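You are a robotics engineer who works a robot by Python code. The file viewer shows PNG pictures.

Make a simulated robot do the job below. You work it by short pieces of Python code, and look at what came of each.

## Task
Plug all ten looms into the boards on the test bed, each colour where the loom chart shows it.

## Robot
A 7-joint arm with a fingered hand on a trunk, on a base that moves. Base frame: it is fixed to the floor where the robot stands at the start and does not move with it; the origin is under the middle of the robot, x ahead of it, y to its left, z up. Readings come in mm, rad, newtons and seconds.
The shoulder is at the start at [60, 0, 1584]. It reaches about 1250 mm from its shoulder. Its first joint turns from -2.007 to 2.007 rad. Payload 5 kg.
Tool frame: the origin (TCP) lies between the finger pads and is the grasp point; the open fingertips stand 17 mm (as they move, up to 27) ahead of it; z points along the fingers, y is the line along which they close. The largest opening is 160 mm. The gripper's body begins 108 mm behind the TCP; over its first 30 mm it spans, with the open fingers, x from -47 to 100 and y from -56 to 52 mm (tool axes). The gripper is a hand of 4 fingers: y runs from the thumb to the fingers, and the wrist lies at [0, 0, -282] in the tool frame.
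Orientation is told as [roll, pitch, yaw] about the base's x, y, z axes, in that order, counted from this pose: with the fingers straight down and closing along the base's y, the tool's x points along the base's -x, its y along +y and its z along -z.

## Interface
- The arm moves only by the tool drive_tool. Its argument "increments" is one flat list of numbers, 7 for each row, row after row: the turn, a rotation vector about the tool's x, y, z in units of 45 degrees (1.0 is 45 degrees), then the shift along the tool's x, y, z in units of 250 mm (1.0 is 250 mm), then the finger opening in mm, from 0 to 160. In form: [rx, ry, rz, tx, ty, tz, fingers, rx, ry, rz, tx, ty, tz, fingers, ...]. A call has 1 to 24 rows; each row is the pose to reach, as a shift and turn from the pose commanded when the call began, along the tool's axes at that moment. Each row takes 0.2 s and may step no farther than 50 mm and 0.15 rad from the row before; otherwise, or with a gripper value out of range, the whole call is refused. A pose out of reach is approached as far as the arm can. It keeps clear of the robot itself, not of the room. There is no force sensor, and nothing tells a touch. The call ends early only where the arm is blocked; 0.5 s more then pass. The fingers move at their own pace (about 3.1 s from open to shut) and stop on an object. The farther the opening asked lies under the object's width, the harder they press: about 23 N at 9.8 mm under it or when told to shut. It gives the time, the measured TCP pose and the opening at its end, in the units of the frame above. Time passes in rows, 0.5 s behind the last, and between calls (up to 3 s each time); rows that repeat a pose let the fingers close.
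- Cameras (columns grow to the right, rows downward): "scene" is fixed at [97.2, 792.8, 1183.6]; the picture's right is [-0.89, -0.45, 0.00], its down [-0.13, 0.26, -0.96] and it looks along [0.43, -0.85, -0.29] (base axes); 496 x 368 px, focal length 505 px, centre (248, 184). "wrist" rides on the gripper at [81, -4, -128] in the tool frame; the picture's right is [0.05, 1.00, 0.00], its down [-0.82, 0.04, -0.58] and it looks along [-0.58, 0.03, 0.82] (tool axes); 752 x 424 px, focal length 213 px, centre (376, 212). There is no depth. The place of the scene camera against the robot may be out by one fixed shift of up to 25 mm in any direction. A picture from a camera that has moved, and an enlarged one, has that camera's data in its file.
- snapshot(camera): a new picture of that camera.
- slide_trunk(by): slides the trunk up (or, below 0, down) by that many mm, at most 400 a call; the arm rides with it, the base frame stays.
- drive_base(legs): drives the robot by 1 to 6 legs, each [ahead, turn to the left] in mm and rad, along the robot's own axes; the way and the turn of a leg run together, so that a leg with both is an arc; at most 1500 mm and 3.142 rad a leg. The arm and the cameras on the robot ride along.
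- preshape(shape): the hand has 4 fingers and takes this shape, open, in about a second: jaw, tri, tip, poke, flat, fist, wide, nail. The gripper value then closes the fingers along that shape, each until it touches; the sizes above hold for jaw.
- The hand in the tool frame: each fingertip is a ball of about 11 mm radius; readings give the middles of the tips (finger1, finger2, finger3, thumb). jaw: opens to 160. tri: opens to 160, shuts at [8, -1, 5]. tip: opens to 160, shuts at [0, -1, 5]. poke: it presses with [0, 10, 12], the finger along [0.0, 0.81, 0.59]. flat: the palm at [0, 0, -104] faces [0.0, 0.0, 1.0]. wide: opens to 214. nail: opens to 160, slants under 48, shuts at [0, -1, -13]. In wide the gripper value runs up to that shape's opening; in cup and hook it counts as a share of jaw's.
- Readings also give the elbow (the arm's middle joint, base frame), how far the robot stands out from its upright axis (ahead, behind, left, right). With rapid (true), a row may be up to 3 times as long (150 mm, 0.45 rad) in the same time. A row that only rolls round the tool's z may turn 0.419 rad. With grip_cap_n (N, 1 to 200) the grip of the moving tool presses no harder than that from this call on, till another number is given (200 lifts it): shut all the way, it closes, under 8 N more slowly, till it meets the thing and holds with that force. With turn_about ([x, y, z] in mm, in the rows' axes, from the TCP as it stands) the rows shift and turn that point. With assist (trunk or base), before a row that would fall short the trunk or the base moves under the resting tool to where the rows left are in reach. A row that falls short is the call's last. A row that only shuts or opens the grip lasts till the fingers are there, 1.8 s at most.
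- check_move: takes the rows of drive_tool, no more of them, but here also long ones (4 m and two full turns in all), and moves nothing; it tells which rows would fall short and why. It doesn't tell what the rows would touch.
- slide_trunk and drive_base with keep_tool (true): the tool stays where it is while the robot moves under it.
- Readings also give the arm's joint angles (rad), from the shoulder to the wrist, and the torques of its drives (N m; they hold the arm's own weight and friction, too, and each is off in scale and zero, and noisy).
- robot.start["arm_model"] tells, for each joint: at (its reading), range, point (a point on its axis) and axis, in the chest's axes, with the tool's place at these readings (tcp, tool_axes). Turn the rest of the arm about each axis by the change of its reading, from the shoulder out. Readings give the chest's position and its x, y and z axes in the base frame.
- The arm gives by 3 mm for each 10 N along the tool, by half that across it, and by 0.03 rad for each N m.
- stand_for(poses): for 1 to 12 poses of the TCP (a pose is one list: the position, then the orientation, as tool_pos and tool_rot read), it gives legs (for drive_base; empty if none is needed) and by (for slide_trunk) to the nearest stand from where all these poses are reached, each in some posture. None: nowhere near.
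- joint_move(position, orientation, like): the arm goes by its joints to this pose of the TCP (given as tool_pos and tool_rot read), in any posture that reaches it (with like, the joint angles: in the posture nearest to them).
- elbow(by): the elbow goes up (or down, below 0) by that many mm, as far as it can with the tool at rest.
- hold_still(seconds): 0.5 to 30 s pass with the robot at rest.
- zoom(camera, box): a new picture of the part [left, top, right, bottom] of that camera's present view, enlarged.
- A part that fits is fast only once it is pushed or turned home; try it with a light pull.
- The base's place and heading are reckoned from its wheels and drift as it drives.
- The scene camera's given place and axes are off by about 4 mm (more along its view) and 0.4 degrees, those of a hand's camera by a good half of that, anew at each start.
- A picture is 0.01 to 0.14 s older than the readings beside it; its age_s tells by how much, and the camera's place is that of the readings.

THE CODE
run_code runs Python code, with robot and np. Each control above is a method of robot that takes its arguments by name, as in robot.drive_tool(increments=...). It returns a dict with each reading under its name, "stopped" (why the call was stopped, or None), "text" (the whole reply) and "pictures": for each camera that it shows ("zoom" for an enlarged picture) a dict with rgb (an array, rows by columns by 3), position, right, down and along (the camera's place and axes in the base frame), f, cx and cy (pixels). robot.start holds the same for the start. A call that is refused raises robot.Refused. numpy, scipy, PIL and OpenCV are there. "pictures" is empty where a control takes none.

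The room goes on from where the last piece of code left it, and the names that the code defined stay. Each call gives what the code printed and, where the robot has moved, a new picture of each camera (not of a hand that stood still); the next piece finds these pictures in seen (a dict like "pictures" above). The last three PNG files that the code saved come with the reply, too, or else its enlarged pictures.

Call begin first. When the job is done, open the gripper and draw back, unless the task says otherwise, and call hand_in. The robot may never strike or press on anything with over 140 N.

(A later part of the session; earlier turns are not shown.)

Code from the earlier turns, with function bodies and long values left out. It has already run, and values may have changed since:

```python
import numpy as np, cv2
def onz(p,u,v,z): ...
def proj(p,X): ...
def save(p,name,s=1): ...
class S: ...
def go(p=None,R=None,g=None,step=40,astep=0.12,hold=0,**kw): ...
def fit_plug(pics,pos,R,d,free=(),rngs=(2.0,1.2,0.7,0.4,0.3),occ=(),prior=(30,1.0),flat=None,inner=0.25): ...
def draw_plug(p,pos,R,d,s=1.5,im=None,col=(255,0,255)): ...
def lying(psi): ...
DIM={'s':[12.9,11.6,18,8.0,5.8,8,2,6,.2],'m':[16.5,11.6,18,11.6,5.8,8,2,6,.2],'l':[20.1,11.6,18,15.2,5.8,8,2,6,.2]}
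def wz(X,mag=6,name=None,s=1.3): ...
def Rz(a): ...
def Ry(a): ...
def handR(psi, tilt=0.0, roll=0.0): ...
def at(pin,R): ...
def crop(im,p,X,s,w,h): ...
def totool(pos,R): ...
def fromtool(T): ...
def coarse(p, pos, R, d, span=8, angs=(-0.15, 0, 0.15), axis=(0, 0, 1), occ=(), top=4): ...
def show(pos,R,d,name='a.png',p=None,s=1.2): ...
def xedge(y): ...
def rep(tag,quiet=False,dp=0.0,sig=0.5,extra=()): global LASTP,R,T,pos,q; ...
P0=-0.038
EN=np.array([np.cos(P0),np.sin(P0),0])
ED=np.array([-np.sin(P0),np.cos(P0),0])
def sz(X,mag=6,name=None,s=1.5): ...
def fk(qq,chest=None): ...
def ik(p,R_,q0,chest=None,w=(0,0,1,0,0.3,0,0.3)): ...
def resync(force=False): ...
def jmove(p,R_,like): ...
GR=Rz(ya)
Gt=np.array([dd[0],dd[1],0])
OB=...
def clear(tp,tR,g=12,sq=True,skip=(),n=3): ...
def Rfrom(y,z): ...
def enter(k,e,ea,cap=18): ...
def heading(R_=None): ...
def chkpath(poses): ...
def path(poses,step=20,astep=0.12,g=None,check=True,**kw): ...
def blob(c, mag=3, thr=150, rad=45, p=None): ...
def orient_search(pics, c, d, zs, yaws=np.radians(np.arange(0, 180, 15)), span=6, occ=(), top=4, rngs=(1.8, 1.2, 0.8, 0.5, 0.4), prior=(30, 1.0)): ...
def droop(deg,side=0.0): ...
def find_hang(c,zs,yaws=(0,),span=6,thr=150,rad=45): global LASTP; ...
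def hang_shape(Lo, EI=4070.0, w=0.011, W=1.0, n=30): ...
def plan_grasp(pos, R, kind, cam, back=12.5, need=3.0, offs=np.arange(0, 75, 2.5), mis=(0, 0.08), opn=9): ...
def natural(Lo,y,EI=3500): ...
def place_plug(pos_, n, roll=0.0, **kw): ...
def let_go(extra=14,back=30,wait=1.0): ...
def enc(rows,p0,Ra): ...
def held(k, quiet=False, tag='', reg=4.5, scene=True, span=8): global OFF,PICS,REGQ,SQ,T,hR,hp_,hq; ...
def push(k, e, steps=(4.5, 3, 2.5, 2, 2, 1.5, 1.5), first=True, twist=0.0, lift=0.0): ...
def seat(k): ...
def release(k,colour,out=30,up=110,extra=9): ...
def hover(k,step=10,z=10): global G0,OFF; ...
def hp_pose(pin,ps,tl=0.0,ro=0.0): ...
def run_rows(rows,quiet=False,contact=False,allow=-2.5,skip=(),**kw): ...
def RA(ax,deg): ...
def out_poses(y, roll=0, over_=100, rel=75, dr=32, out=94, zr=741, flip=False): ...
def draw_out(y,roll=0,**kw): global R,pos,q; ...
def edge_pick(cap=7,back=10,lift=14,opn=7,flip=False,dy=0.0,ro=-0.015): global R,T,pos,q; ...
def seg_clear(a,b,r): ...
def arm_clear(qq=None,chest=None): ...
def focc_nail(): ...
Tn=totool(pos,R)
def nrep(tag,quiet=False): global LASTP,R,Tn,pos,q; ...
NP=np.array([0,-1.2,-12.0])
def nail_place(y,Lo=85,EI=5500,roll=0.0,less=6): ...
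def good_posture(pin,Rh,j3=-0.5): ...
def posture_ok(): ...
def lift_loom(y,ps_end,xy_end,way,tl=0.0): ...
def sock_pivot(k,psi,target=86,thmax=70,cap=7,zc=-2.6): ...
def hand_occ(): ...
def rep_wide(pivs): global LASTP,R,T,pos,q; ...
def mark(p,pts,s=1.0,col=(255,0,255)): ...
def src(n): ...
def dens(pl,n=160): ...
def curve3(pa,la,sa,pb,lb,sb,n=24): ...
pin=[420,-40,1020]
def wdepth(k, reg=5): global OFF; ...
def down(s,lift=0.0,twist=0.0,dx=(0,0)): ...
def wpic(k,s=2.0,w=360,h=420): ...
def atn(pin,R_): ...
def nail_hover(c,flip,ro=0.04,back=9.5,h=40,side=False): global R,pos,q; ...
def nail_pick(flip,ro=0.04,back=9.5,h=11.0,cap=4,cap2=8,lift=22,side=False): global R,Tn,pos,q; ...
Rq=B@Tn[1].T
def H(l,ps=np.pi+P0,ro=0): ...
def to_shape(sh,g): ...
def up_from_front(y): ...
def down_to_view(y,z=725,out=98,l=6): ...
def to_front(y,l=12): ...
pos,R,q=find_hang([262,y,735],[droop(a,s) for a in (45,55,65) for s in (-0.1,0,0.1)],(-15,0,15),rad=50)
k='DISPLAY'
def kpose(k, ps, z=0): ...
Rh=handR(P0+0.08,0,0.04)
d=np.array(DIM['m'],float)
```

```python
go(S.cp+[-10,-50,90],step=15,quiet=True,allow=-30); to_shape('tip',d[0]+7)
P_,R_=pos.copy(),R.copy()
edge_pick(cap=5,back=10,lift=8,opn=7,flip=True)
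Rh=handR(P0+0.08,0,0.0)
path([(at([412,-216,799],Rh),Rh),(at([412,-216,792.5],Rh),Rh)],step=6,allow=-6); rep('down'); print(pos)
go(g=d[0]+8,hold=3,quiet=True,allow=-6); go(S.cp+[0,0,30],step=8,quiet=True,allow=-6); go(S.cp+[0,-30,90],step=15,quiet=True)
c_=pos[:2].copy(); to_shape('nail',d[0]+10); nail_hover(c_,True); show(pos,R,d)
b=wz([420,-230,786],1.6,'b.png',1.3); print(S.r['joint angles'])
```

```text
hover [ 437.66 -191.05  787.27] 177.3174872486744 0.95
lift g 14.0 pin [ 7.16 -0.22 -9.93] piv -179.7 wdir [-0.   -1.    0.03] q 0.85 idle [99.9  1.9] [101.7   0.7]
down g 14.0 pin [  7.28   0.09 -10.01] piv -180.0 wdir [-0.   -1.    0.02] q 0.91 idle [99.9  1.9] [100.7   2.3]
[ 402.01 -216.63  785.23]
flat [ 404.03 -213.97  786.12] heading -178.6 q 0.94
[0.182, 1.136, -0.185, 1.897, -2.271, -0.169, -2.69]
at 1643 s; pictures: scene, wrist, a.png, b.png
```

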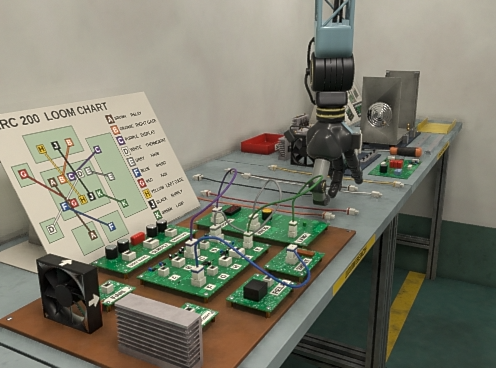

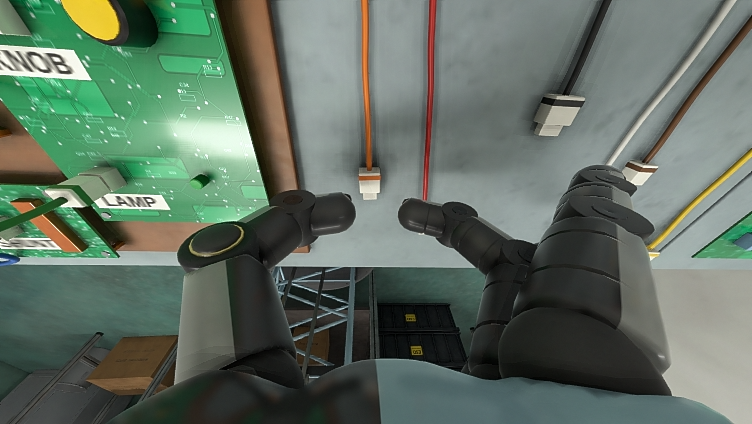

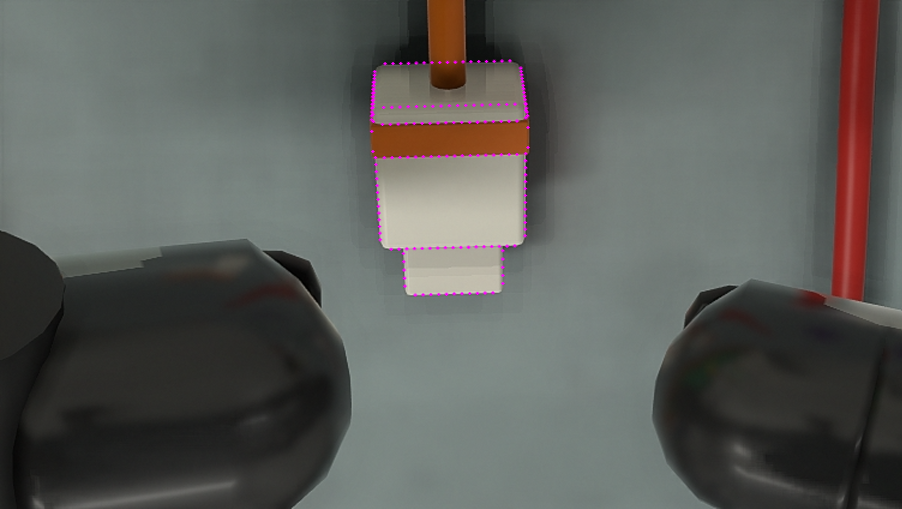

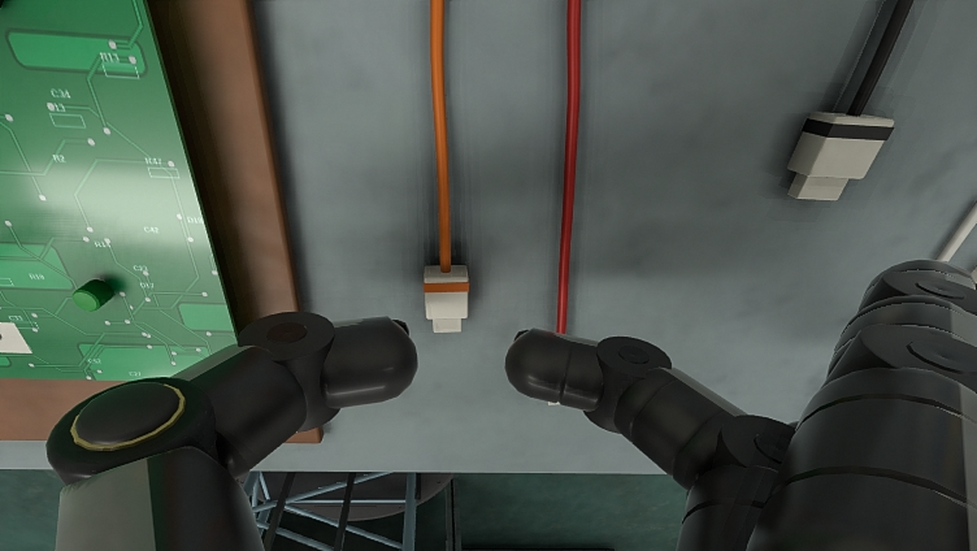

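```python
code='''
def nail_pts(g):
    a=g/2+11; caps=[('f2',(0,a,-12),(0,a+25,-18),11.5),('f2',(0,a+25,-18),(0,a+42,-52),13),('f2',(0,a+42,-52),(0,35,-104),13),('th',(0,-a-2,-14),(0,-a-28,-21),13.5),('th',(0,-a-28,-21),(0,-a-52,-58),16),('th',(0,-a-52,-58),(0,-37,-104),16)]
    P=[];Rr=[]
    for n,p,q_,r in caps:
        for t in np.linspace(0,1,10): P.append(np.array(p)*(1-t)+np.array(q_)*t);Rr.append(r)
    return np.array(P),np.array(Rr)
def nclear(p,R_,g=26):
    P,Rr=nail_pts(g); P=p+P@R_.T; out=[]
    for k in ('bench','beam','bed','lampb','leg2'):
        c,h,z0,z1=OB[k]; L=(P-[c[0],c[1],(z0+z1)/2])@Rz(-P0).T; qq=np.abs(L)-[h[0],h[1],(z1-z0)/2]
        out.append((round(float((np.linalg.norm(np.maximum(qq,0),axis=1)+np.minimum(qq.max(1),0)-Rr).min()),1),'nail',k))
    return min(out+clear(p,R_,g,False,n=1))
def side_pose(y,flip,roll,pitch,c):
    # nail grip rolled about the cable so that the fingers come on top, then pitched; c: middle of the plug's body
    Ra=handR(P0+(0 if flip else np.pi)); Rq=RA(ED,-pitch)@RA(EN,-roll if flip else roll)@Ra
    return np.array(c,float)-Rq@(NP+[0,0,7.5]),Rq
def side_plan(y,flip,Lo=92,over_=115,rel=78,less=5,zr=880,out=72):
    p_,n,dr=natural(Lo,y,5500); c=p_-18*n+9*droop(dr-less); top=[xedge(y)-out,y,zr]
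    A=[side_pose(y,flip,0,0,[xedge(y)-out+10,y,830])]+[side_pose(y,flip,r,0,top) for r in (35,75,over_)]
    B=[side_pose(y,flip,90,12,[xedge(y)-out-3,y,zr-25]),side_pose(y,flip,rel+4,35,[xedge(y)-out-8,y,770]),side_pose(y,flip,rel,dr-less,c)]
    return A,B,p_
'''
open('/workdir/runs/start0/h27.py','a').write(code); exec(code)
y=-208; A_,B_,hp=side_plan(y,True)
for p_,R_ in A_+B_: print(p_.round(),R_[:,2],nclear(p_,R_))
print(chkpath(A_+B_))
for q0 in ([-0.5,1.3,-0.6,2.1,-2,-0.5,-2.7],[0.2,1.1,-0.1,1.9,0.3,0.3,0.9],[0.2,1.1,0.5,1.9,-1,0.5,2.5]):
    qq=np.array(q0); print('--')
    for p_,R_ in A_+B_:
        qq,e=ik(GR.T@(p_-Gt),GR.T@R_,qq,w=(0,0,1,0,0.3,0,0.3)); print(qq,round(e,2))
```

```text
[ 235. -209.  826.] [ 0.  0. -1.] (56.7, 'idle+30', 'bench')
[ 225. -212.  877.] [-0.02 -0.57 -0.82] (91.9, 'thnail', 'bench')
[ 225. -213.  880.] [-0.04 -0.97 -0.26] (66.7, 'nail', 'bench')
[ 225. -212.  883.] [-0.03 -0.91  0.42] (13.5, 'wrist', 'bench')
[ 221. -212.  856.] [-0.04 -1.   -0.  ] (42.4, 'palm', 'bench')
[ 216. -213.  770.] [ 0.04 -0.99 -0.11] (27.4, 'palm', 'bench')
[ 236. -212.  702.] [ 0.14 -0.98 -0.11] (15.6, 'cam', 'bench')
every row is in reach
fingertips at the last pose, as now bent (base frame): [[143.0, -221.0, 792.0], [212.0, -204.0, 716.0], [111.0, -219.0, 741.0], [255.0, -192.0, 691.0]]
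--
[ 0.6   1.09  0.07  2.26 -2.85  0.21 -2.4 ] 0.0
[ 0.18  1.11  0.03  2.38 -2.09  0.75 -2.64] 0.0
[-0.09  1.45  0.07  2.11 -1.54  1.34 -2.71] 0.0
[-0.06  1.82  0.05  1.69 -1.32  2.   -2.74] 0.0
[-0.15  1.64  0.04  1.91 -1.4   1.54 -2.53] 0.0
[-0.17  1.76  0.02  1.82 -1.5   1.44 -2.09] 0.0
[-0.19  1.9   0.02  1.65 -1.58  1.47 -1.69] 0.0
--
[ 0.55  1.09  0.02  2.26  0.08 -0.2   0.98] 0.0
[ 0.09  1.11 -0.04  2.38  1.03 -0.68  0.57] 0.0
[-0.18  1.45 -0.    2.11  1.65 -1.25  0.42] 0.0
[-0.1   1.81  0.02  1.69  1.86 -1.95  0.38] 0.0
[-0.2   1.64  0.01  1.91  1.78 -1.49  0.6 ] 0.0
[-0.23  1.76 -0.01  1.82  1.68 -1.38  1.05] 0.0
[-0.25  1.9  -0.02  1.65  1.61 -1.41  1.45] 0.0
--
[ 1.12  1.25  0.56  2.26 -2.05  0.61  2.81] 0.0
[ 1.14  1.6   0.85  2.38 -2.24  1.73  2.99] 0.0
[ 0.77  1.63  0.65  2.05 -2.14  2.    2.99] 32.32
[-0.94  2.03 -0.53  1.69 -0.51  1.25  2.99] 0.0
[-1.1   1.93 -0.6   1.91 -0.27  0.72  2.99] 0.0
[-1.37  2.16 -0.64  1.82  0.31  0.61  2.99] 0.0
[-1.94  2.56 -0.67  1.65  1.06  0.95  2.99] 0.34
at 1643 s; pictures: scene, wrist
```

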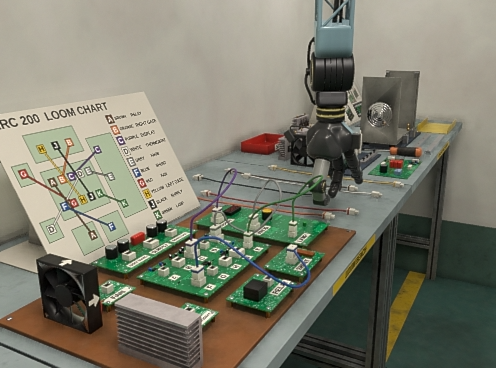

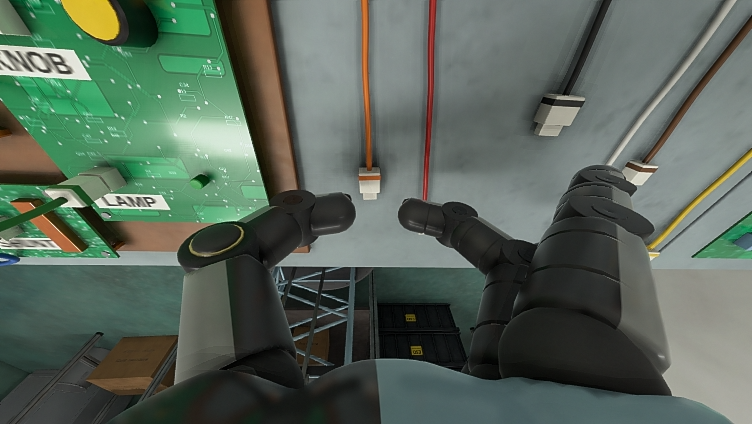

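```python
nail_pick(True,h=12,lift=22,cap2=8)
path(A_[:1],step=12,allow=-30); nrep('drawn'); assert q>0.5
path(A_[1:3],step=12,astep=0.1,allow=-30); nrep('75'); show(pos,R,d,'a.png'); print(S.r['joint angles'],arm_clear())
b=sz([565,-200,788],6,'b.png',1.6)
```

```text
over [ 403.9  -213.81  785.52] -178.5 q 0.89
  over [ 403.59 -214.41  787.41] -178.1 q 0.93
  down give [ 0.91 -0.98 -0.08]
  shut 12.2 [[30.0, 111.5, -3.6], [-0.2, 16.3, -11.5], [-30.0, 106.4, -2.8], [-0.3, -19.2, -14.3]] [ 0.67 -3.08  3.12]
lifted g 11.9 pin [  6.61   0.19 -10.67] piv -179 q 0.85
drawn g 11.8 pin [  7.06   0.24 -10.9 ] piv -179 q 0.85
75 g 11.2 pin [  8.06  -0.13 -11.12] piv -179 q 0.85
[-0.129, 1.463, 0.052, 2.091, -1.527, 1.319, -2.712] 113
at 1659 s; pictures: scene, wrist, a.png, b.png
```

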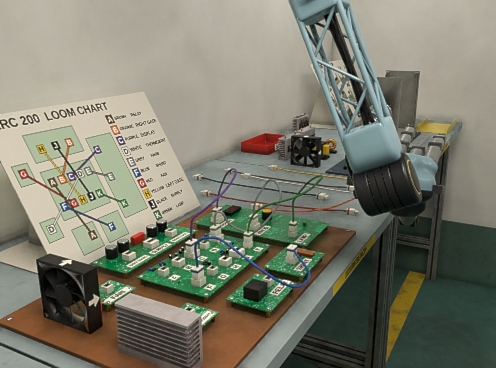

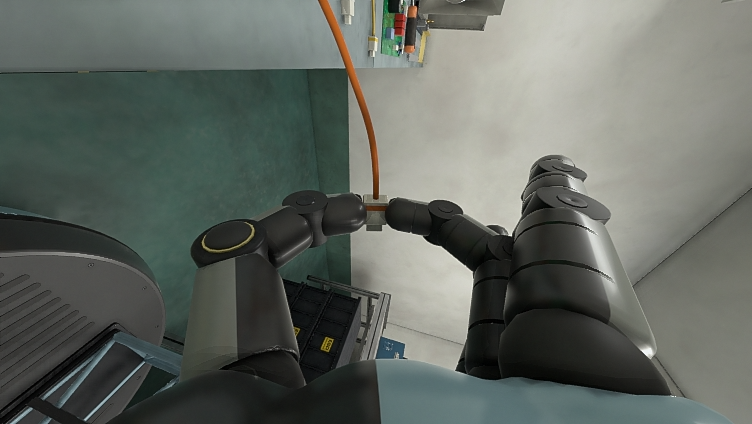

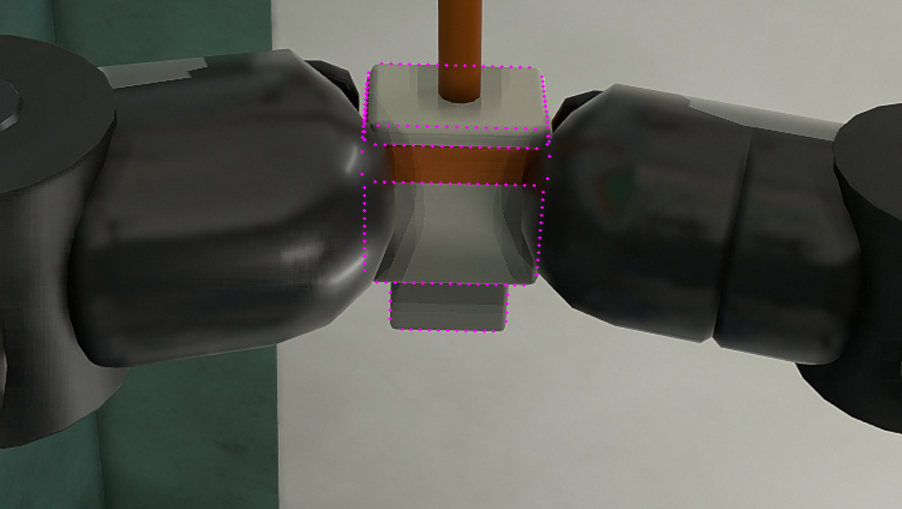

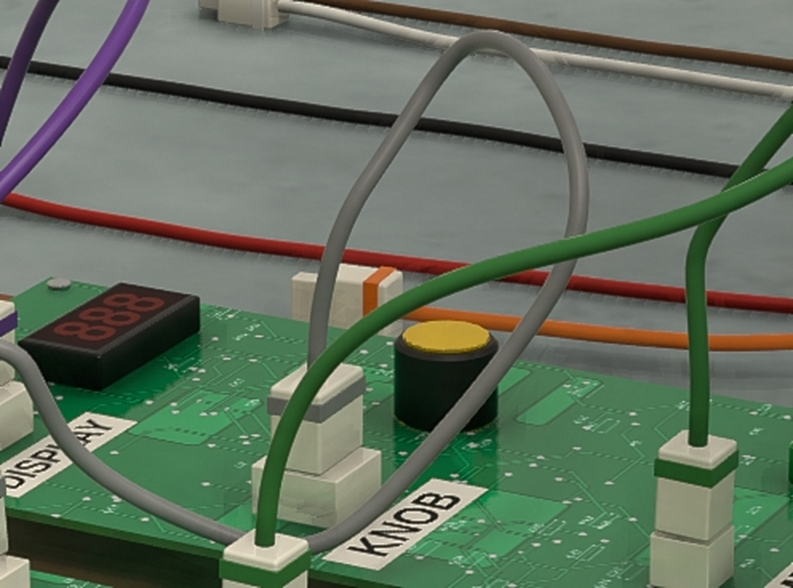

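```python
code='''
def far_state(c,p=None,name='b.png'):
    p=p or sz(c,6); res=[]
    for ro in (0,30,60,90,120,150):
        zc=780+(abs(np.sin(np.radians(ro)))*d[0]+abs(np.cos(np.radians(ro)))*d[1])/2; X=onz(p,*proj(p,np.array(c,float)),zc); R_=lying(P0)@Rz(np.radians(ro))
        st=coarse(p,X,R_,d,9,(-0.1,0,0.1),top=1)[0]; r=fit_plug([p],st[1],st[2],d,rngs=(1.5,1,0.6,0.4),prior=(3,0.1)); res.append((round(r[3],2),ro,r[0],r[1]))
    res.sort(key=lambda r:-r[0]); print([(r[0],r[1]) for r in res],res[0][2],'width',res[0][3][:,1])
    save(crop(draw_plug(p,res[0][2],res[0][3],d,3),p,res[0][2],3,600,400),name); return res[0][2]
'''
open('/workdir/runs/start0/h27.py','a').write(code); exec(code)
cf=onz(b,335/1.6,295/1.6,788); print(cf); cf=far_state(cf); nrep('wait')
```

```text
[ 578.65 -193.73  788.  ]
[(0.37, 0), (0.3, 90), (0.25, 120), (0.22, 60), (0.2, 30), (0.14, 150)] [ 584.06 -198.44  786.27] width [ 0.16 -0.98 -0.09]
wait g 11.2 pin [  8.24  -0.15 -11.23] piv -179 q 0.83
at 1659 s; pictures: b.png
```

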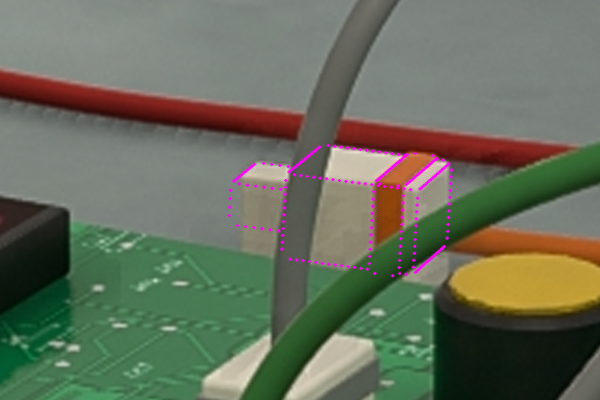

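```python
B2=[side_pose(y,True,80,12,[xedge(y)-75,y,855])]+B_[1:]
path(B2,step=9,astep=0.08,allow=-30); nrep('placed'); print(pos,R.T,S.r['joint angles'],arm_clear())
b=sz([565,-198,788],6,'b.png',1.4); a=sz([350,-200,760],2.2,'a.png',1.6)
```

```text
placed g 11.4 pin [  8.47   0.07 -11.24] piv -179 q 0.83
[ 230.74 -208.39  691.97] [[-0.13  0.98  0.12]
 [ 0.84  0.17 -0.51]
 [-0.53  0.04 -0.85]] [-0.272, 1.913, -0.021, 1.623, -1.524, 1.414, -1.707] 20
at 1663 s; pictures: scene, wrist, b.png, a.png
```

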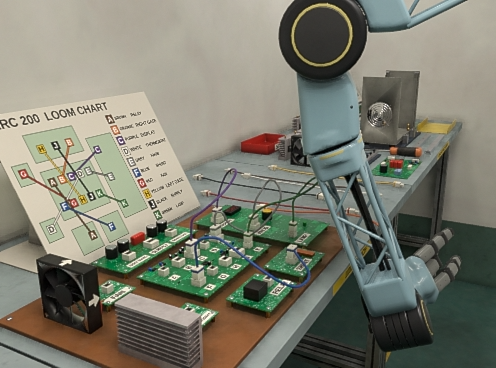

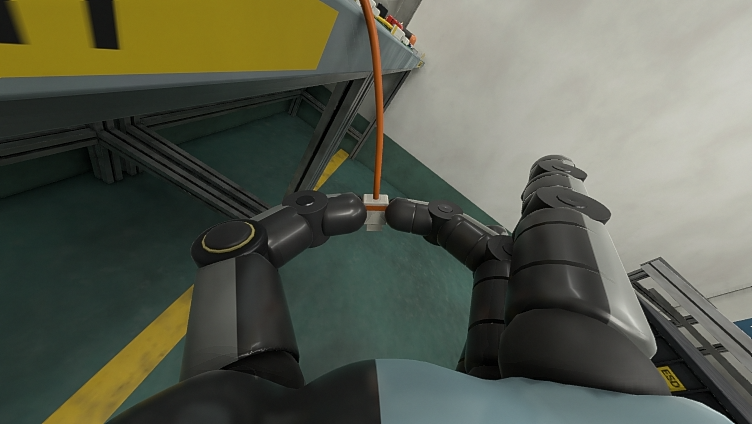

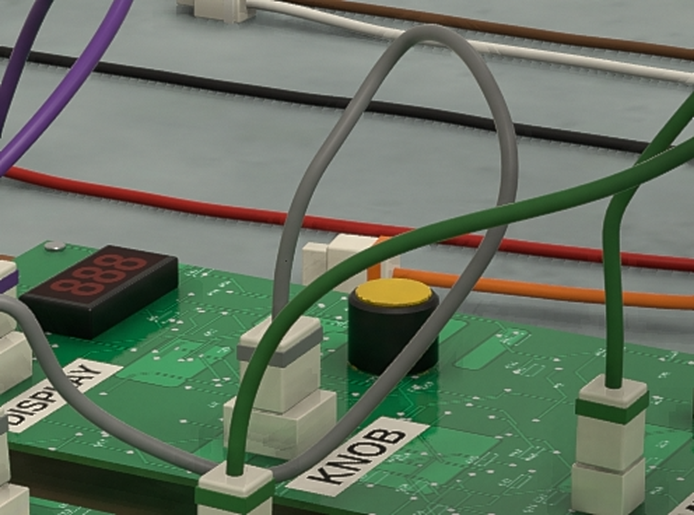

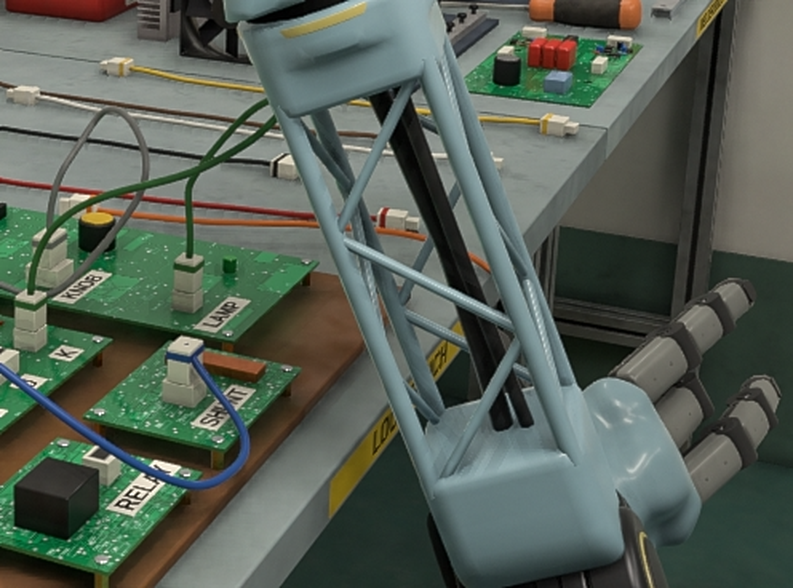

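```python
go(g=d[0]+18,hold=5,quiet=True,allow=-30); go(S.cp-S.cR[:,2]*30-EN*6,step=6,quiet=True,hold=4,allow=-30)
X=pos.copy(); LASTP=wz(X,5)
r=orient_search([LASTP],X-[0,0,0],d,[droop(a,s) for a in (58,66,74) for s in (-0.1,0,0.1)],np.radians([45,60,75,90,105,120]),10,focc_nail(),prior=(25,1.0)); pos,R=r[0],r[1]; print(pos,R.T,r[3]); show(pos,R,d)
b=sz([565,-198,788],6,'b.png',1.4)
```

```text
[ 236.14 -216.05  687.93] [[ 0.69  0.61 -0.38]
 [ 0.56 -0.79 -0.24]
 [-0.45 -0.04 -0.89]] 0.7142420863697988
at 1669 s; pictures: scene, wrist, a.png, b.png
```

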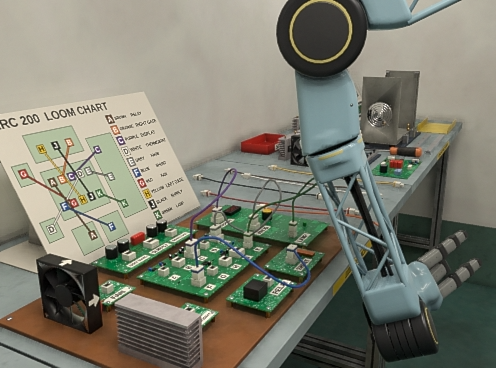

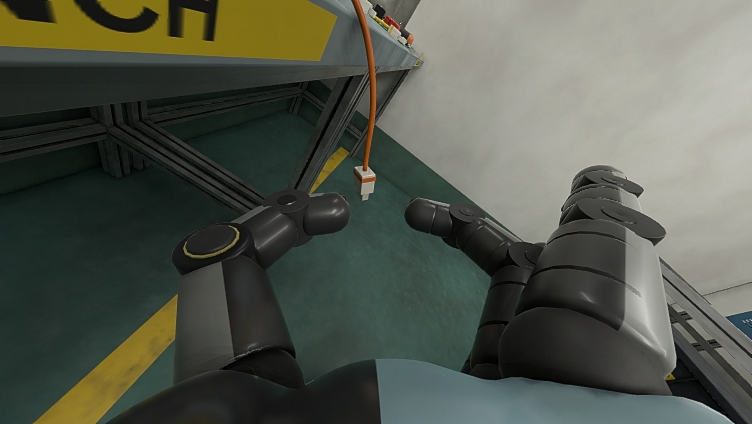

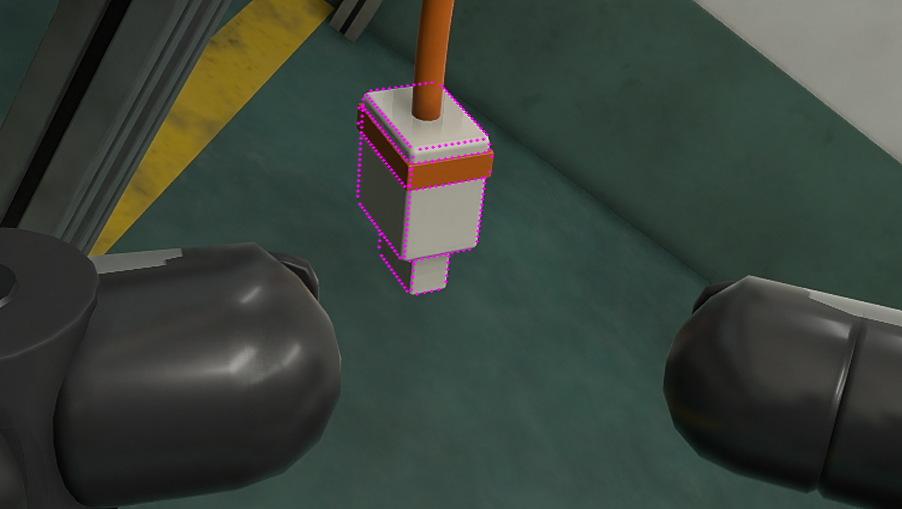

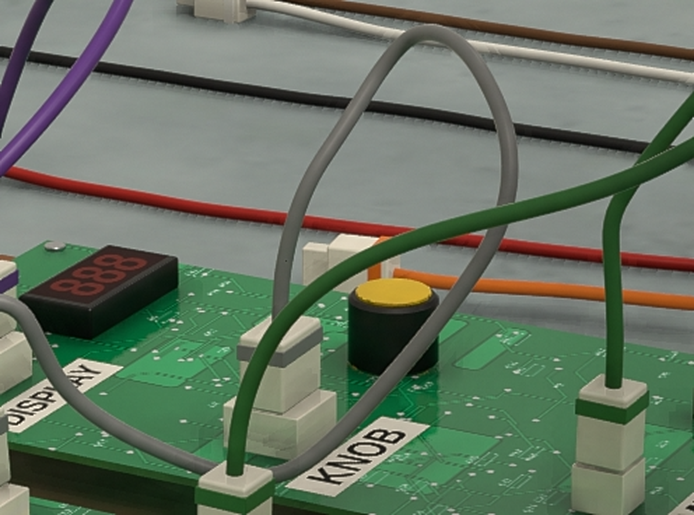

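```python
code='''
def roll_of(R_):
    # turn of the plug about its nose from the flat state (width along the bench edge), mod 180
    B=Rfrom(ED-R_[:,2]*(ED@R_[:,2]),R_[:,2]); return np.degrees(np.arctan2(R_[:,1]@-B[:,0],R_[:,1]@B[:,1]))%180
def nfit(pos,R,rolls=(0,),span=6,occ=None):
    global LASTP
    LASTP=wz(pos,6); occ=focc_nail() if occ is None else occ; res=[]
    for a in rolls:
        st=coarse(LASTP,pos,R@Rz(np.radians(a)),d,span,(0,),occ=occ,top=1)[0]; res.append(fit_plug([LASTP],st[1],st[2],d,occ=occ,rngs=(1.5,1,0.6,0.4,0.3),prior=(8,0.4)))
    r=max(res,key=lambda r:r[3]); print('plug',r[0],'nose',r[1][:,2],'roll %.0f'%roll_of(r[1]),'q %.2f'%r[3]); return r[0],r[1],r[3]
'''
open('/workdir/runs/start0/h27.py','a').write(code); exec(code)
print('held roll was',roll_of(fromtool(Tn)[1]))
go(hold=15,quiet=True,allow=-30); pos,R,q=nfit(pos,R,(-15,0,15)); show(pos,R,d)
for da in (0,-20,-40,-60,-80,-100):
    R_=R@Rz(np.radians(da)); print('roll %.0f'%roll_of(R_),end=' ')
    try: plan_grasp(pos,R_,'t',-1,back=13,mis=(0,.1,.2))
    except RuntimeError: print('none')
```

```text
held roll was 78.10723743188721
plug [ 236.19 -215.84  688.03] nose [-0.45 -0.04 -0.89] roll 140 q 0.74
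roll 140 none
roll 120 plan: off 45.0 mis -0.2 (4.1, 'idle-30', 'bench') heading 162 z [ 0.28 -0.28 -0.92]
roll 100 plan: off 20.0 mis -0.2 (3.6, 'idle-30', 'bench') heading 180 z [-0.11 -0.05 -0.99]
roll 80 plan: off 12.5 mis -0.1 (3.1, 'idle-30', 'bench') heading 193 z [-0.25  0.01 -0.97]
roll 60 plan: off 15.0 mis 0.2 (5.4, 'th', 'bench') heading 196 z [-0.21  0.03 -0.98]
roll 40 plan: off 32.5 mis 0.2 (4.0, 'th', 'bench') heading 214 z [ 0.    0.28 -0.96]
at 1672 s; pictures: scene, wrist, a.png
```

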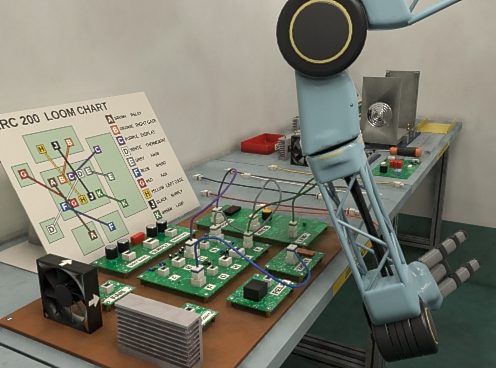

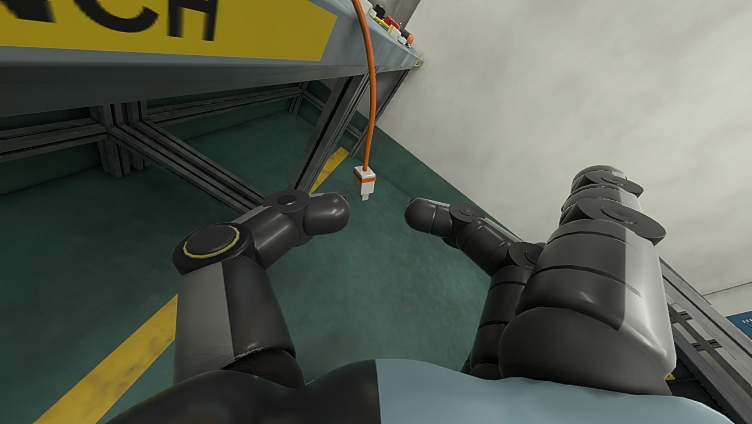

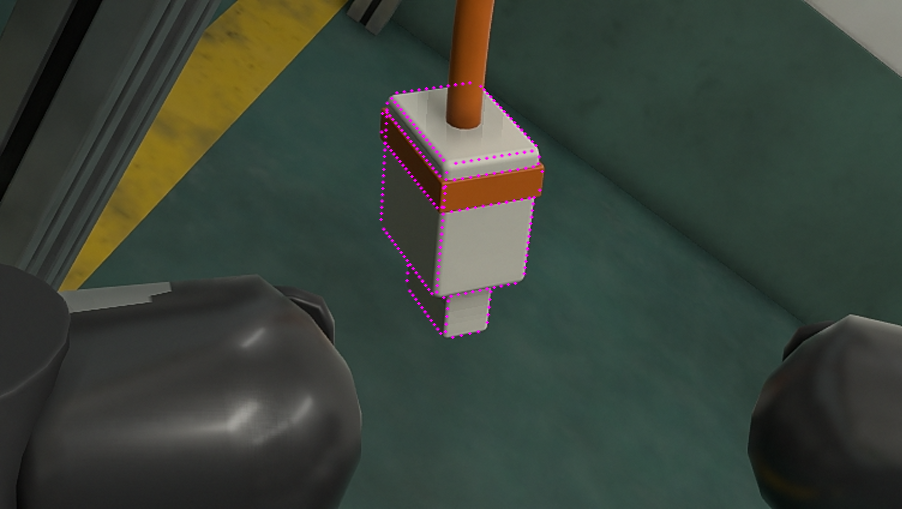

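```python
code='''
def nail_grab(pos,R,kind,sx=-1,deep=6.0,cap=4):
    # nails on a hanging plug, from the side; sx -1: the cable leaves on the camera side
    global Tn
    a=R[:,1] if kind=='w' else R[:,0]; a=a*np.sign(a@S.cR[:,1]); x=sx*R[:,2]; Rq=np.stack([x,a,np.cross(x,a)],1); wd=d[0] if kind=='w' else d[1]
    tp=lambda p_,R_:p_-9.5*R_[:,2]-Rq@(NP+[0,0,deep]); print('grab',nclear(tp(pos,R),Rq,wd+12))
    path([(tp(pos,R)-Rq[:,2]*24,Rq)],step=8,astep=0.08,g=wd+12,allow=-30); go(hold=1,quiet=True,allow=-30); pos,R,q_=nfit(pos,R); assert q_>0.5
    go(tp(pos,R),Rq,step=4,quiet=True,allow=-30); p2,R2,q_=nfit(pos,R,span=4)
    if q_>0.55: pos,R=p2,R2; go(tp(pos,R),Rq,step=3,quiet=True,allow=-30)
    Tn=totool(pos,R); go(g=0,hold=5,grip_cap_n=cap,quiet=True,allow=-30); nrep('grabbed')
def twist_held(deg,shift=(0,0,0)):
    P_,R_=fromtool(Tn); out=[]
    for t in (0.5,1):
        Q=RA(R_[:,2],deg*t); out.append((P_+Q@(S.cp-P_)+np.array(shift)*t,Q@S.cR))
    print('twist to %.0f'%roll_of(Q@R_),nclear(*out[-1],g=24)); assert nclear(*out[-1],g=24)[0]>0
    path(out,step=10,astep=0.1,allow=-30)
def nail_free(rolls,back=28):
    global pos,R,q
    P_,R_=fromtool(Tn); go(g=d[0]+14,hold=5,quiet=True,allow=-30); go(S.cp-S.cR[:,2]*back,step=6,quiet=True,hold=4,allow=-30)
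    pos,R,q=nfit(P_,R_,rolls,span=12)
'''
open('/workdir/runs/start0/h27.py','a').write(code); exec(code)
nail_grab(pos,R,'t',deep=5); show(pos,R,d,'a.png')
twist_held(-70); nrep('twisted'); b=sz([565,-198,788],6,'b.png',1.4); print(S.r['joint angles'])
```

```text
grab (40.8, 'nail', 'beam')
would fall short: row 1 (row 1: the arm would meet the robot's body; short by 8.0 mm and 0.192 rad; the last pose is in reach with the trunk moved by -50.0 mm; with assist the robot looks for a place from which the rows are in reach)
fingertips at the last pose, as now bent (base frame): [[147.0, -266.0, 780.0], [202.0, -209.0, 716.0], [120.0, -268.0, 726.0], [240.0, -172.0, 694.0]]
Traceback (most recent call last):
  File "code280", line 23, in <module>
    nail_grab(pos,R,'t',deep=5); show(pos,R,d,'a.png')
    ~~~~~~~~~^^^^^^^^^^^^^^^^^^
RuntimeError: not in reach
at 1672 s; pictures: scene, wrist
```

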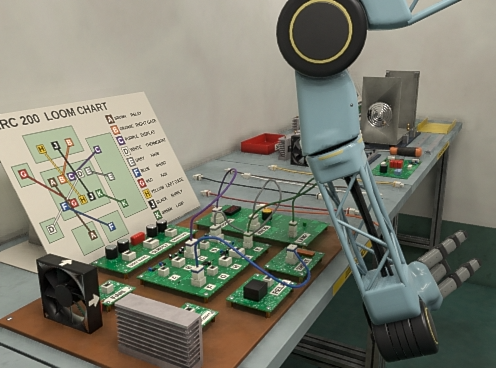

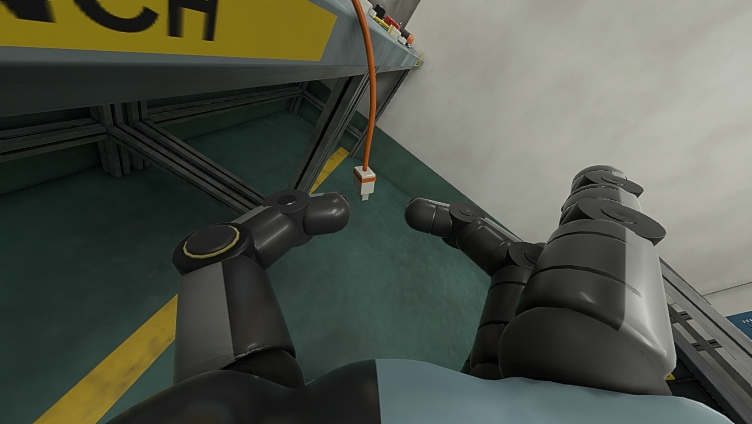

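```python
code='''
def nail_grab(pos,R,kind,sx=-1,deep=6.0,cap=4,tilt=35):
    # nails on a hanging plug, from the side; sx -1: the cable leaves on the camera side; tilt: hand turned toward the cable
    global Tn
    a=R[:,1] if kind=='w' else R[:,0]; a=a*np.sign(a@S.cR[:,1]); x=sx*R[:,2]; Rq=np.stack([x,a,np.cross(x,a)],1)@Ry(sx*np.radians(tilt)); wd=d[0] if kind=='w' else d[1]
    tp=lambda p_,R_:p_-9.0*R_[:,2]-Rq@(NP+[0,0,deep]); print('grab',nclear(tp(pos,R),Rq,wd+12),Rq[:,2]); assert nclear(tp(pos,R),Rq,wd+12)[0]>2
    ap=np.cross(x,a)*26
    path([(tp(pos,R)-ap,Rq)],step=8,astep=0.08,g=wd+12,allow=-30); go(hold=1,quiet=True,allow=-30); pos,R,q_=nfit(pos,R); assert q_>0.5
    go(tp(pos,R),Rq,step=4,quiet=True,allow=-30); p2,R2,q_=nfit(pos,R,span=4)
    if q_>0.55: pos,R=p2,R2; go(tp(pos,R),Rq,step=3,quiet=True,allow=-30)
    Tn=totool(pos,R); go(g=0,hold=5,grip_cap_n=cap,quiet=True,allow=-30); nrep('grabbed')
def nail_free(rolls,back=28):
    global pos,R,q
    P_,R_=fromtool(Tn); go(g=d[0]+14,hold=5,quiet=True,allow=-30); v=S.cR[:,2]-R_[:,2]*(S.cR[:,2]@R_[:,2]); go(S.cp-v/np.linalg.norm(v)*back,step=6,quiet=True,hold=4,allow=-30)
    pos,R,q=nfit(P_,R_,rolls,span=12)
'''
open('/workdir/runs/start0/h27.py','a').write(code); exec(code)
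nail_grab(pos,R,'t',deep=5,tilt=30); show(pos,R,d,'a.png')
twist_held(-70); nrep('twisted'); b=sz([565,-198,788],6,'b.png',1.4); print(S.r['joint angles'])
```

```text
grab (25.1, 'nail', 'bench') [ 0.26 -0.71 -0.66]
plug [ 238.24 -215.23  691.87] nose [-0.44 -0.06 -0.9 ] roll 141 q 0.76
plug [ 237.87 -214.85  692.38] nose [-0.45 -0.06 -0.89] roll 140 q 0.78
grabbed g 7.7 pin [  0.27  -4.52 -10.82] piv 149 q 0.63
twist to 68 (1.6, 'idle+30', 'bench')
would fall short: row 1, 2 (row 1: joint 5 at its end (1 is at the shoulder); short by 1.0 mm and 0.175 rad; another posture of the arm reaches the last pose; with assist the robot looks for a place from which the rows are in reach)
fingertips at the last pose, as now bent (base frame): [[300.0, -309.0, 703.0], [242.0, -228.0, 704.0], [250.0, -318.0, 670.0], [231.0, -199.0, 709.0]]
Traceback (most recent call last):
  File "code281", line 19, in <module>
    twist_held(-70); nrep('twisted'); b=sz([565,-198,788],6,'b.png',1.4); print(S.r['joint angles'])
    ~~~~~~~~~~^^^^^
RuntimeError: not in reach
at 1679 s; pictures: scene, wrist, a.png
```

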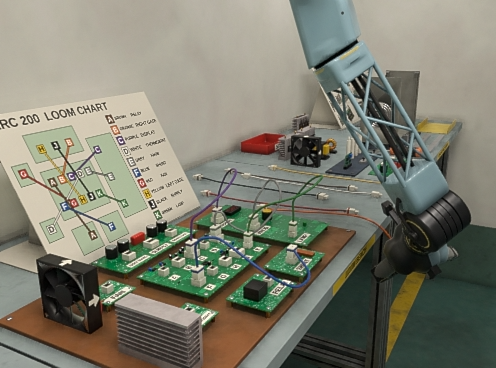

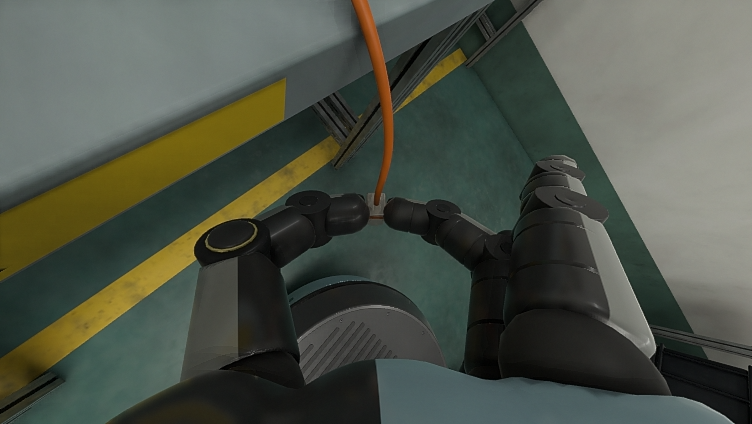

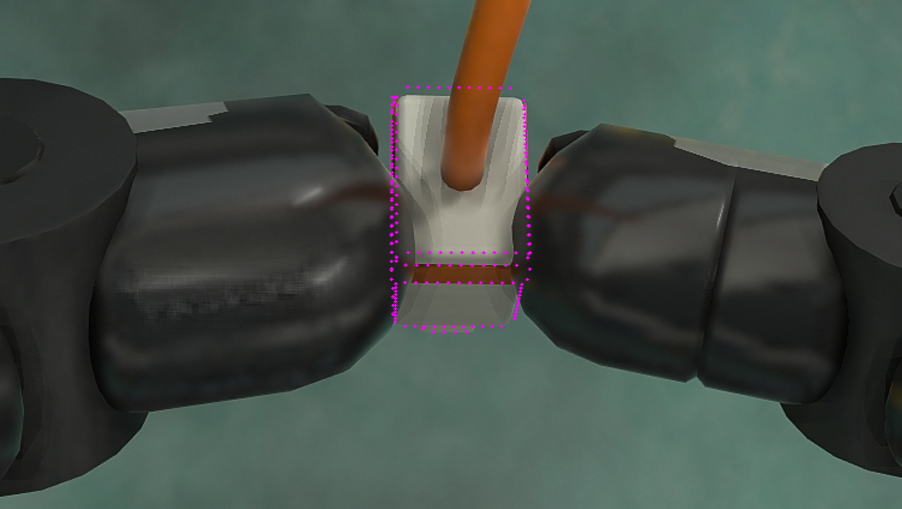

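```python
print(S.r['joint angles'],S.r['elbow'],arm_clear())
P_,R_=fromtool(Tn); q0=np.array(S.r['joint angles'])
for j3 in (q0[2],0.3,0.6,0.9,-0.5):
    qq=q0.copy(); qq[2]=j3; print('j3',j3)
    for deg in (0,-25,-50,-70):
        Q=RA(R_[:,2],deg); qq,e=ik(GR.T@(P_+Q@(S.cp-P_)-Gt),GR.T@Q@S.cR,np.r_[qq[:2],j3,qq[3:]],w=(0,0,5,0,0.05,0,0.02)); print('  ',deg,qq,round(e,2),fk(qq)[2][3].round(),arm_clear(qq))
```

```text
[-0.147, 1.669, -0.115, 2.042, -2.267, 1.009, -1.395] [368.1, 54.6, 1292.1] 94
j3 -0.115
   0 [-0.12  1.67 -0.12  2.04 -2.27  1.02 -1.4 ] 0.0 [ 370.   53. 1293.] 94
   -25 [-0.24  1.75 -0.34  2.16 -2.85  1.14 -1.06] 1.42 [ 354.   99. 1256.] 155
   -50 [-1.94  2.68 -0.28  2.14 -2.82  1.32  0.56] 0.02 [-177.  177.  919.] 179
   -70 [-1.2   2.7  -0.72  2.04 -2.84  1.78  0.07] 0.13 [-26. 163. 920.] 166
j3 0.3
   0 [ 0.58  1.73  0.3   2.04 -2.52  1.54 -1.97] 0.0 [ 293. -257. 1262.] 94
   -25 [-0.18  1.73 -0.31  2.16 -2.85  1.15 -1.13] 1.53 [ 361.   73. 1265.] 155
   -50 [-1.94  2.68 -0.28  2.14 -2.82  1.32  0.56] 0.06 [-177.  177.  919.] 179
   -70 [-1.2   2.7  -0.71  2.04 -2.84  1.78  0.07] 0.21 [-26. 163. 920.] 166
j3 0.6
   0 [ 1.05  1.93  0.52  2.04 -2.85  1.77 -2.44] 0.01 [ 126. -381. 1172.] 94
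   -25 [-0.14  1.72 -0.29  2.16 -2.85  1.17 -1.18] 1.66 [ 365.   57. 1270.] 155
   -50 [-1.94  2.68 -0.28  2.14 -2.82  1.32  0.56] 0.09 [-177.  177.  919.] 179
   -70 [-1.2   2.7  -0.71  2.04 -2.84  1.77  0.07] 0.27 [-27. 163. 920.] 166
j3 0.9
   0 [ 1.05  1.93  0.52  2.04 -2.85  1.77 -2.44] 0.04 [ 126. -381. 1172.] 94
   -25 [-0.11  1.71 -0.27  2.16 -2.85  1.17 -1.21] 1.8 [ 367.   42. 1275.] 155
   -50 [-1.94  2.68 -0.27  2.14 -2.82  1.32  0.56] 0.12 [-177.  177.  919.] 179
   -70 [-1.2   2.7  -0.71  2.04 -2.84  1.77  0.07] 0.34 [-27. 163. 920.] 166
j3 -0.5
   0 [-0.84  1.9  -0.5   2.04 -2.54  0.43 -0.5 ] 0.0 [ 202.  329. 1185.] 94
   -25 [-0.29  1.77 -0.36  2.16 -2.85  1.12 -1.  ] 1.4 [ 346.  124. 1247.] 156
   -50 [-1.69  2.64 -0.42  2.14 -2.85  1.36  0.43] 0.04 [-128.  207.  928.] 179
   -70 [-1.2   2.7  -0.72  2.04 -2.85  1.78  0.07] 0.05 [-26. 163. 920.] 166
at 1679 s; pictures: none, as the robot has not moved
```

```python
twist_held(-17); print(S.r['joint angles']); nail_free((0,12,24)); show(pos,R,d)
```

```text
twist to 121 (31.9, 'nail', 'bench')
[-0.108, 1.677, -0.197, 2.138, -2.679, 1.122, -1.288]
plug [ 236.75 -215.6   689.91] nose [-0.45 -0.06 -0.89] roll 141 q 0.74
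at 1685 s; pictures: scene, wrist, a.png
```

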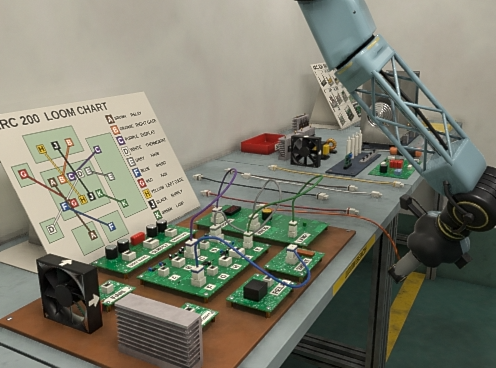

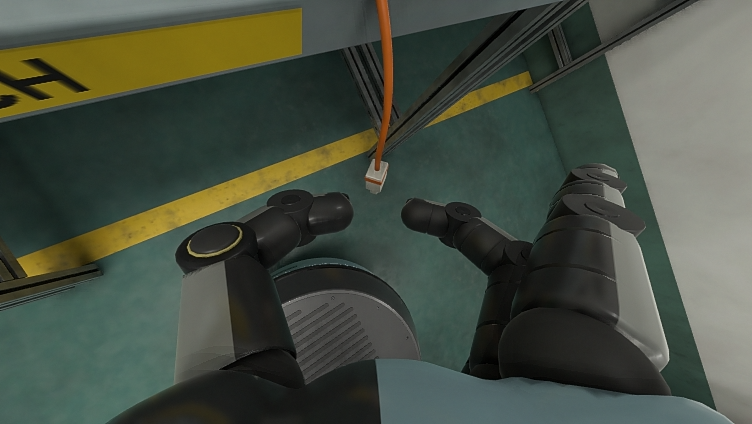

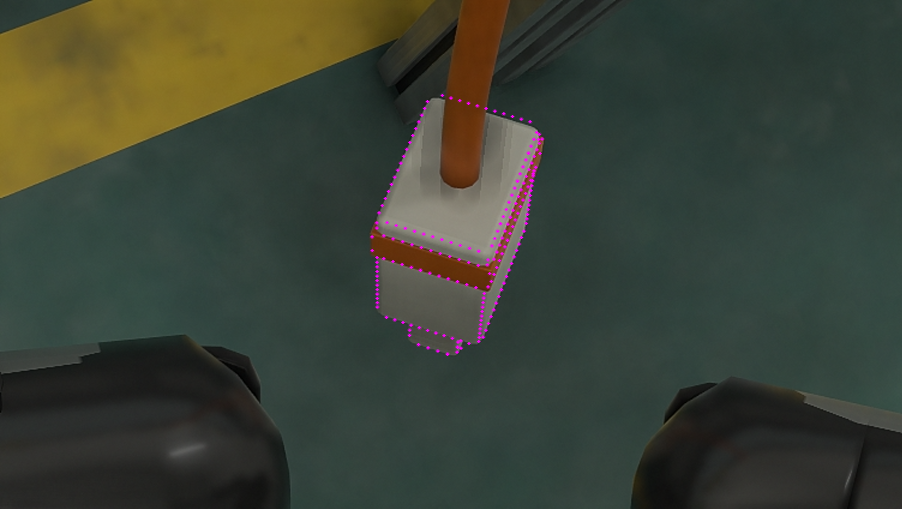

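```python
hp,hR_=pos.copy(),R.copy()
Ru=handR(P0); path([(S.cp-EN*25+[0,0,25],S.cR)],step=12,allow=-30); up_from_front(y); print(S.r['joint angles'])
pin=[420,y,1050]; Rq=handR(P0,0.25); qq,e=ik(GR.T@(at(pin,Rq)-Gt),GR.T@Rq,np.array([0.4,0.8,0,2.1,0.1,-0.2,0.9]),w=(0,0,5,0,0.5,0,0.5)); print(qq,e,Rq[:,2])
go(at(pin,Ru),Ru,step=25,quiet=True); jmove(at(pin,Rq),Rq,qq); resync(True)
for tilt in (30,40,50):
    a=-hR_[:,0]*np.sign(hR_[1,0]); x=-hR_[:,2]; Rq=np.stack([x,a,np.cross(x,a)],1)@Ry(-np.radians(tilt)); p_=hp-9*hR_[:,2]-Rq@(NP+[0,0,5]); Q=RA(hR_[:,2],-65)
    print(tilt,nclear(p_,Rq,24),nclear(hp+Q@(p_-hp),Q@Rq,12),chkpath([(p_,Rq),(hp+Q@(p_-hp),Q@Rq)])[:200])
```

```text
would fall short: row 1 (row 1: joint 5 at its end (1 is at the shoulder); short by 12.0 mm and 0.175 rad; another posture of the arm reaches the last pose; with assist the robot looks for a place from which the rows are in reach)
fingertips at the last pose, as now bent (base frame): [[362.0, -326.0, 998.0], [386.0, -228.0, 997.0], [309.0, -298.0, 1000.0], [413.0, -182.0, 999.0]]
Traceback (most recent call last):
  File "code284", line 2, in <module>
    Ru=handR(P0); path([(S.cp-EN*25+[0,0,25],S.cR)],step=12,allow=-30); up_from_front(y); print(S.r['joint angles'])
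                                                                        ~~~~~~~~~~~~~^^^
RuntimeError: not in reach
at 1686 s; pictures: scene, wrist
```

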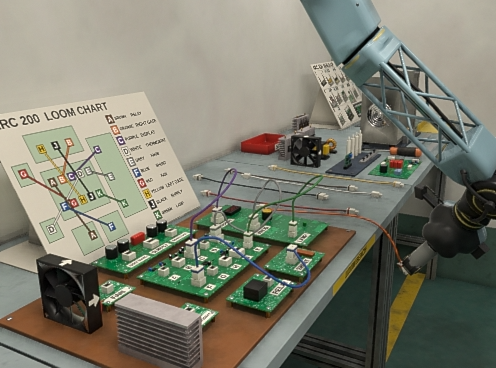

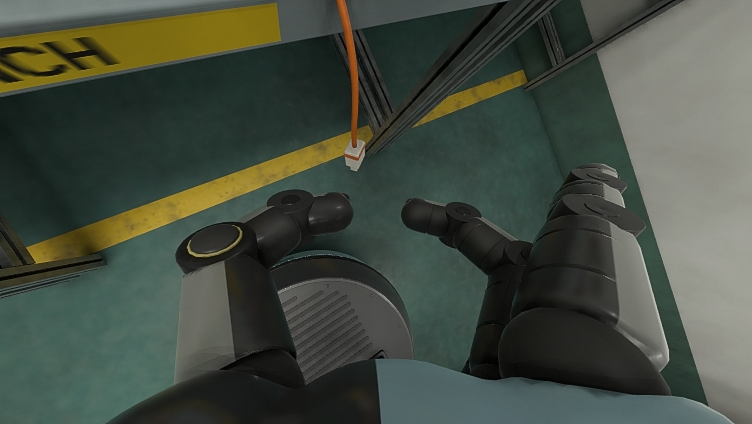

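```python
pp=[side_pose(y,True,45,8,[xedge(y)-85,y-10,800]),side_pose(y,True,35,0,[260,y-50,960]),side_pose(y,True,25,0,[420,y-50,1060])]
path(pp,step=22,allow=-30); print(S.r['joint angles'])
pin=[420,y-50,1060]; Rq=handR(P0,0.25); qq,e=ik(GR.T@(at(pin,Rq)-Gt),GR.T@Rq,np.array([0.4,0.8,0,2.1,0.1,-0.2,0.9]),w=(0,0,5,0,0.5,0,0.5)); print(qq,e,Rq[:,2])
jmove(at(pin,Rq),Rq,qq); resync(True)
for tilt in (30,40,50):
    a=-hR_[:,0]*np.sign(hR_[1,0]); x=-hR_[:,2]; Rq=np.stack([x,a,np.cross(x,a)],1)@Ry(-np.radians(tilt)); p_=hp-9*hR_[:,2]-Rq@(NP+[0,0,5]); Q=RA(hR_[:,2],-65)
    print(tilt,nclear(p_,Rq,24),nclear(hp+Q@(p_-hp),Q@Rq,12),chkpath([(p_,Rq),(hp+Q@(p_-hp),Q@Rq)])[:200])
```

```text
[-0.431, 0.937, -0.819, 2.073, -2.496, -0.33, -2.3]
[0.52 0.64 0.03 2.14 0.61 0.17 0.51] 0.008198459069353167 [ 0.25 -0.01 -0.97]
joint move None [-0.76 -0.75 -0.6 ] [0.501, 0.642, 0.04, 2.147, 0.565, 0.159, 0.553]
resync [-0.76 -0.75 -0.6 ] [-1.89  2.13 -2.15]
30 (24.1, 'nail', 'bench') (7.3, 'idle+30', 'bench') every row is in reach
fingertips at the last pose, as now bent (base frame): [[290.0, -328.0, 715.0], [244.0, -240.0, 702.0], [240.0, -341.0, 684.0], [231.0, -187.0, 707.0]]
40 (13.7, 'nail', 'bench') (3.9, 'idle+30', 'bench') every row is in reach
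fingertips at the last pose, as now bent (base frame): [[293.0, -327.0, 711.0], [245.0, -239.0, 703.0], [239.0, -342.0, 689.0], [232.0, -187.0, 707.0]]
50 (2.3, 'palm', 'bench') (-0.5, 'idle+30', 'bench') every row is in reach
fingertips at the last pose, as now bent (base frame): [[296.0, -327.0, 706.0], [246.0, -239.0, 703.0], [239.0, -342.0, 694.0], [233.0, -187.0, 708.0]]
at 1698 s; pictures: scene, wrist
```

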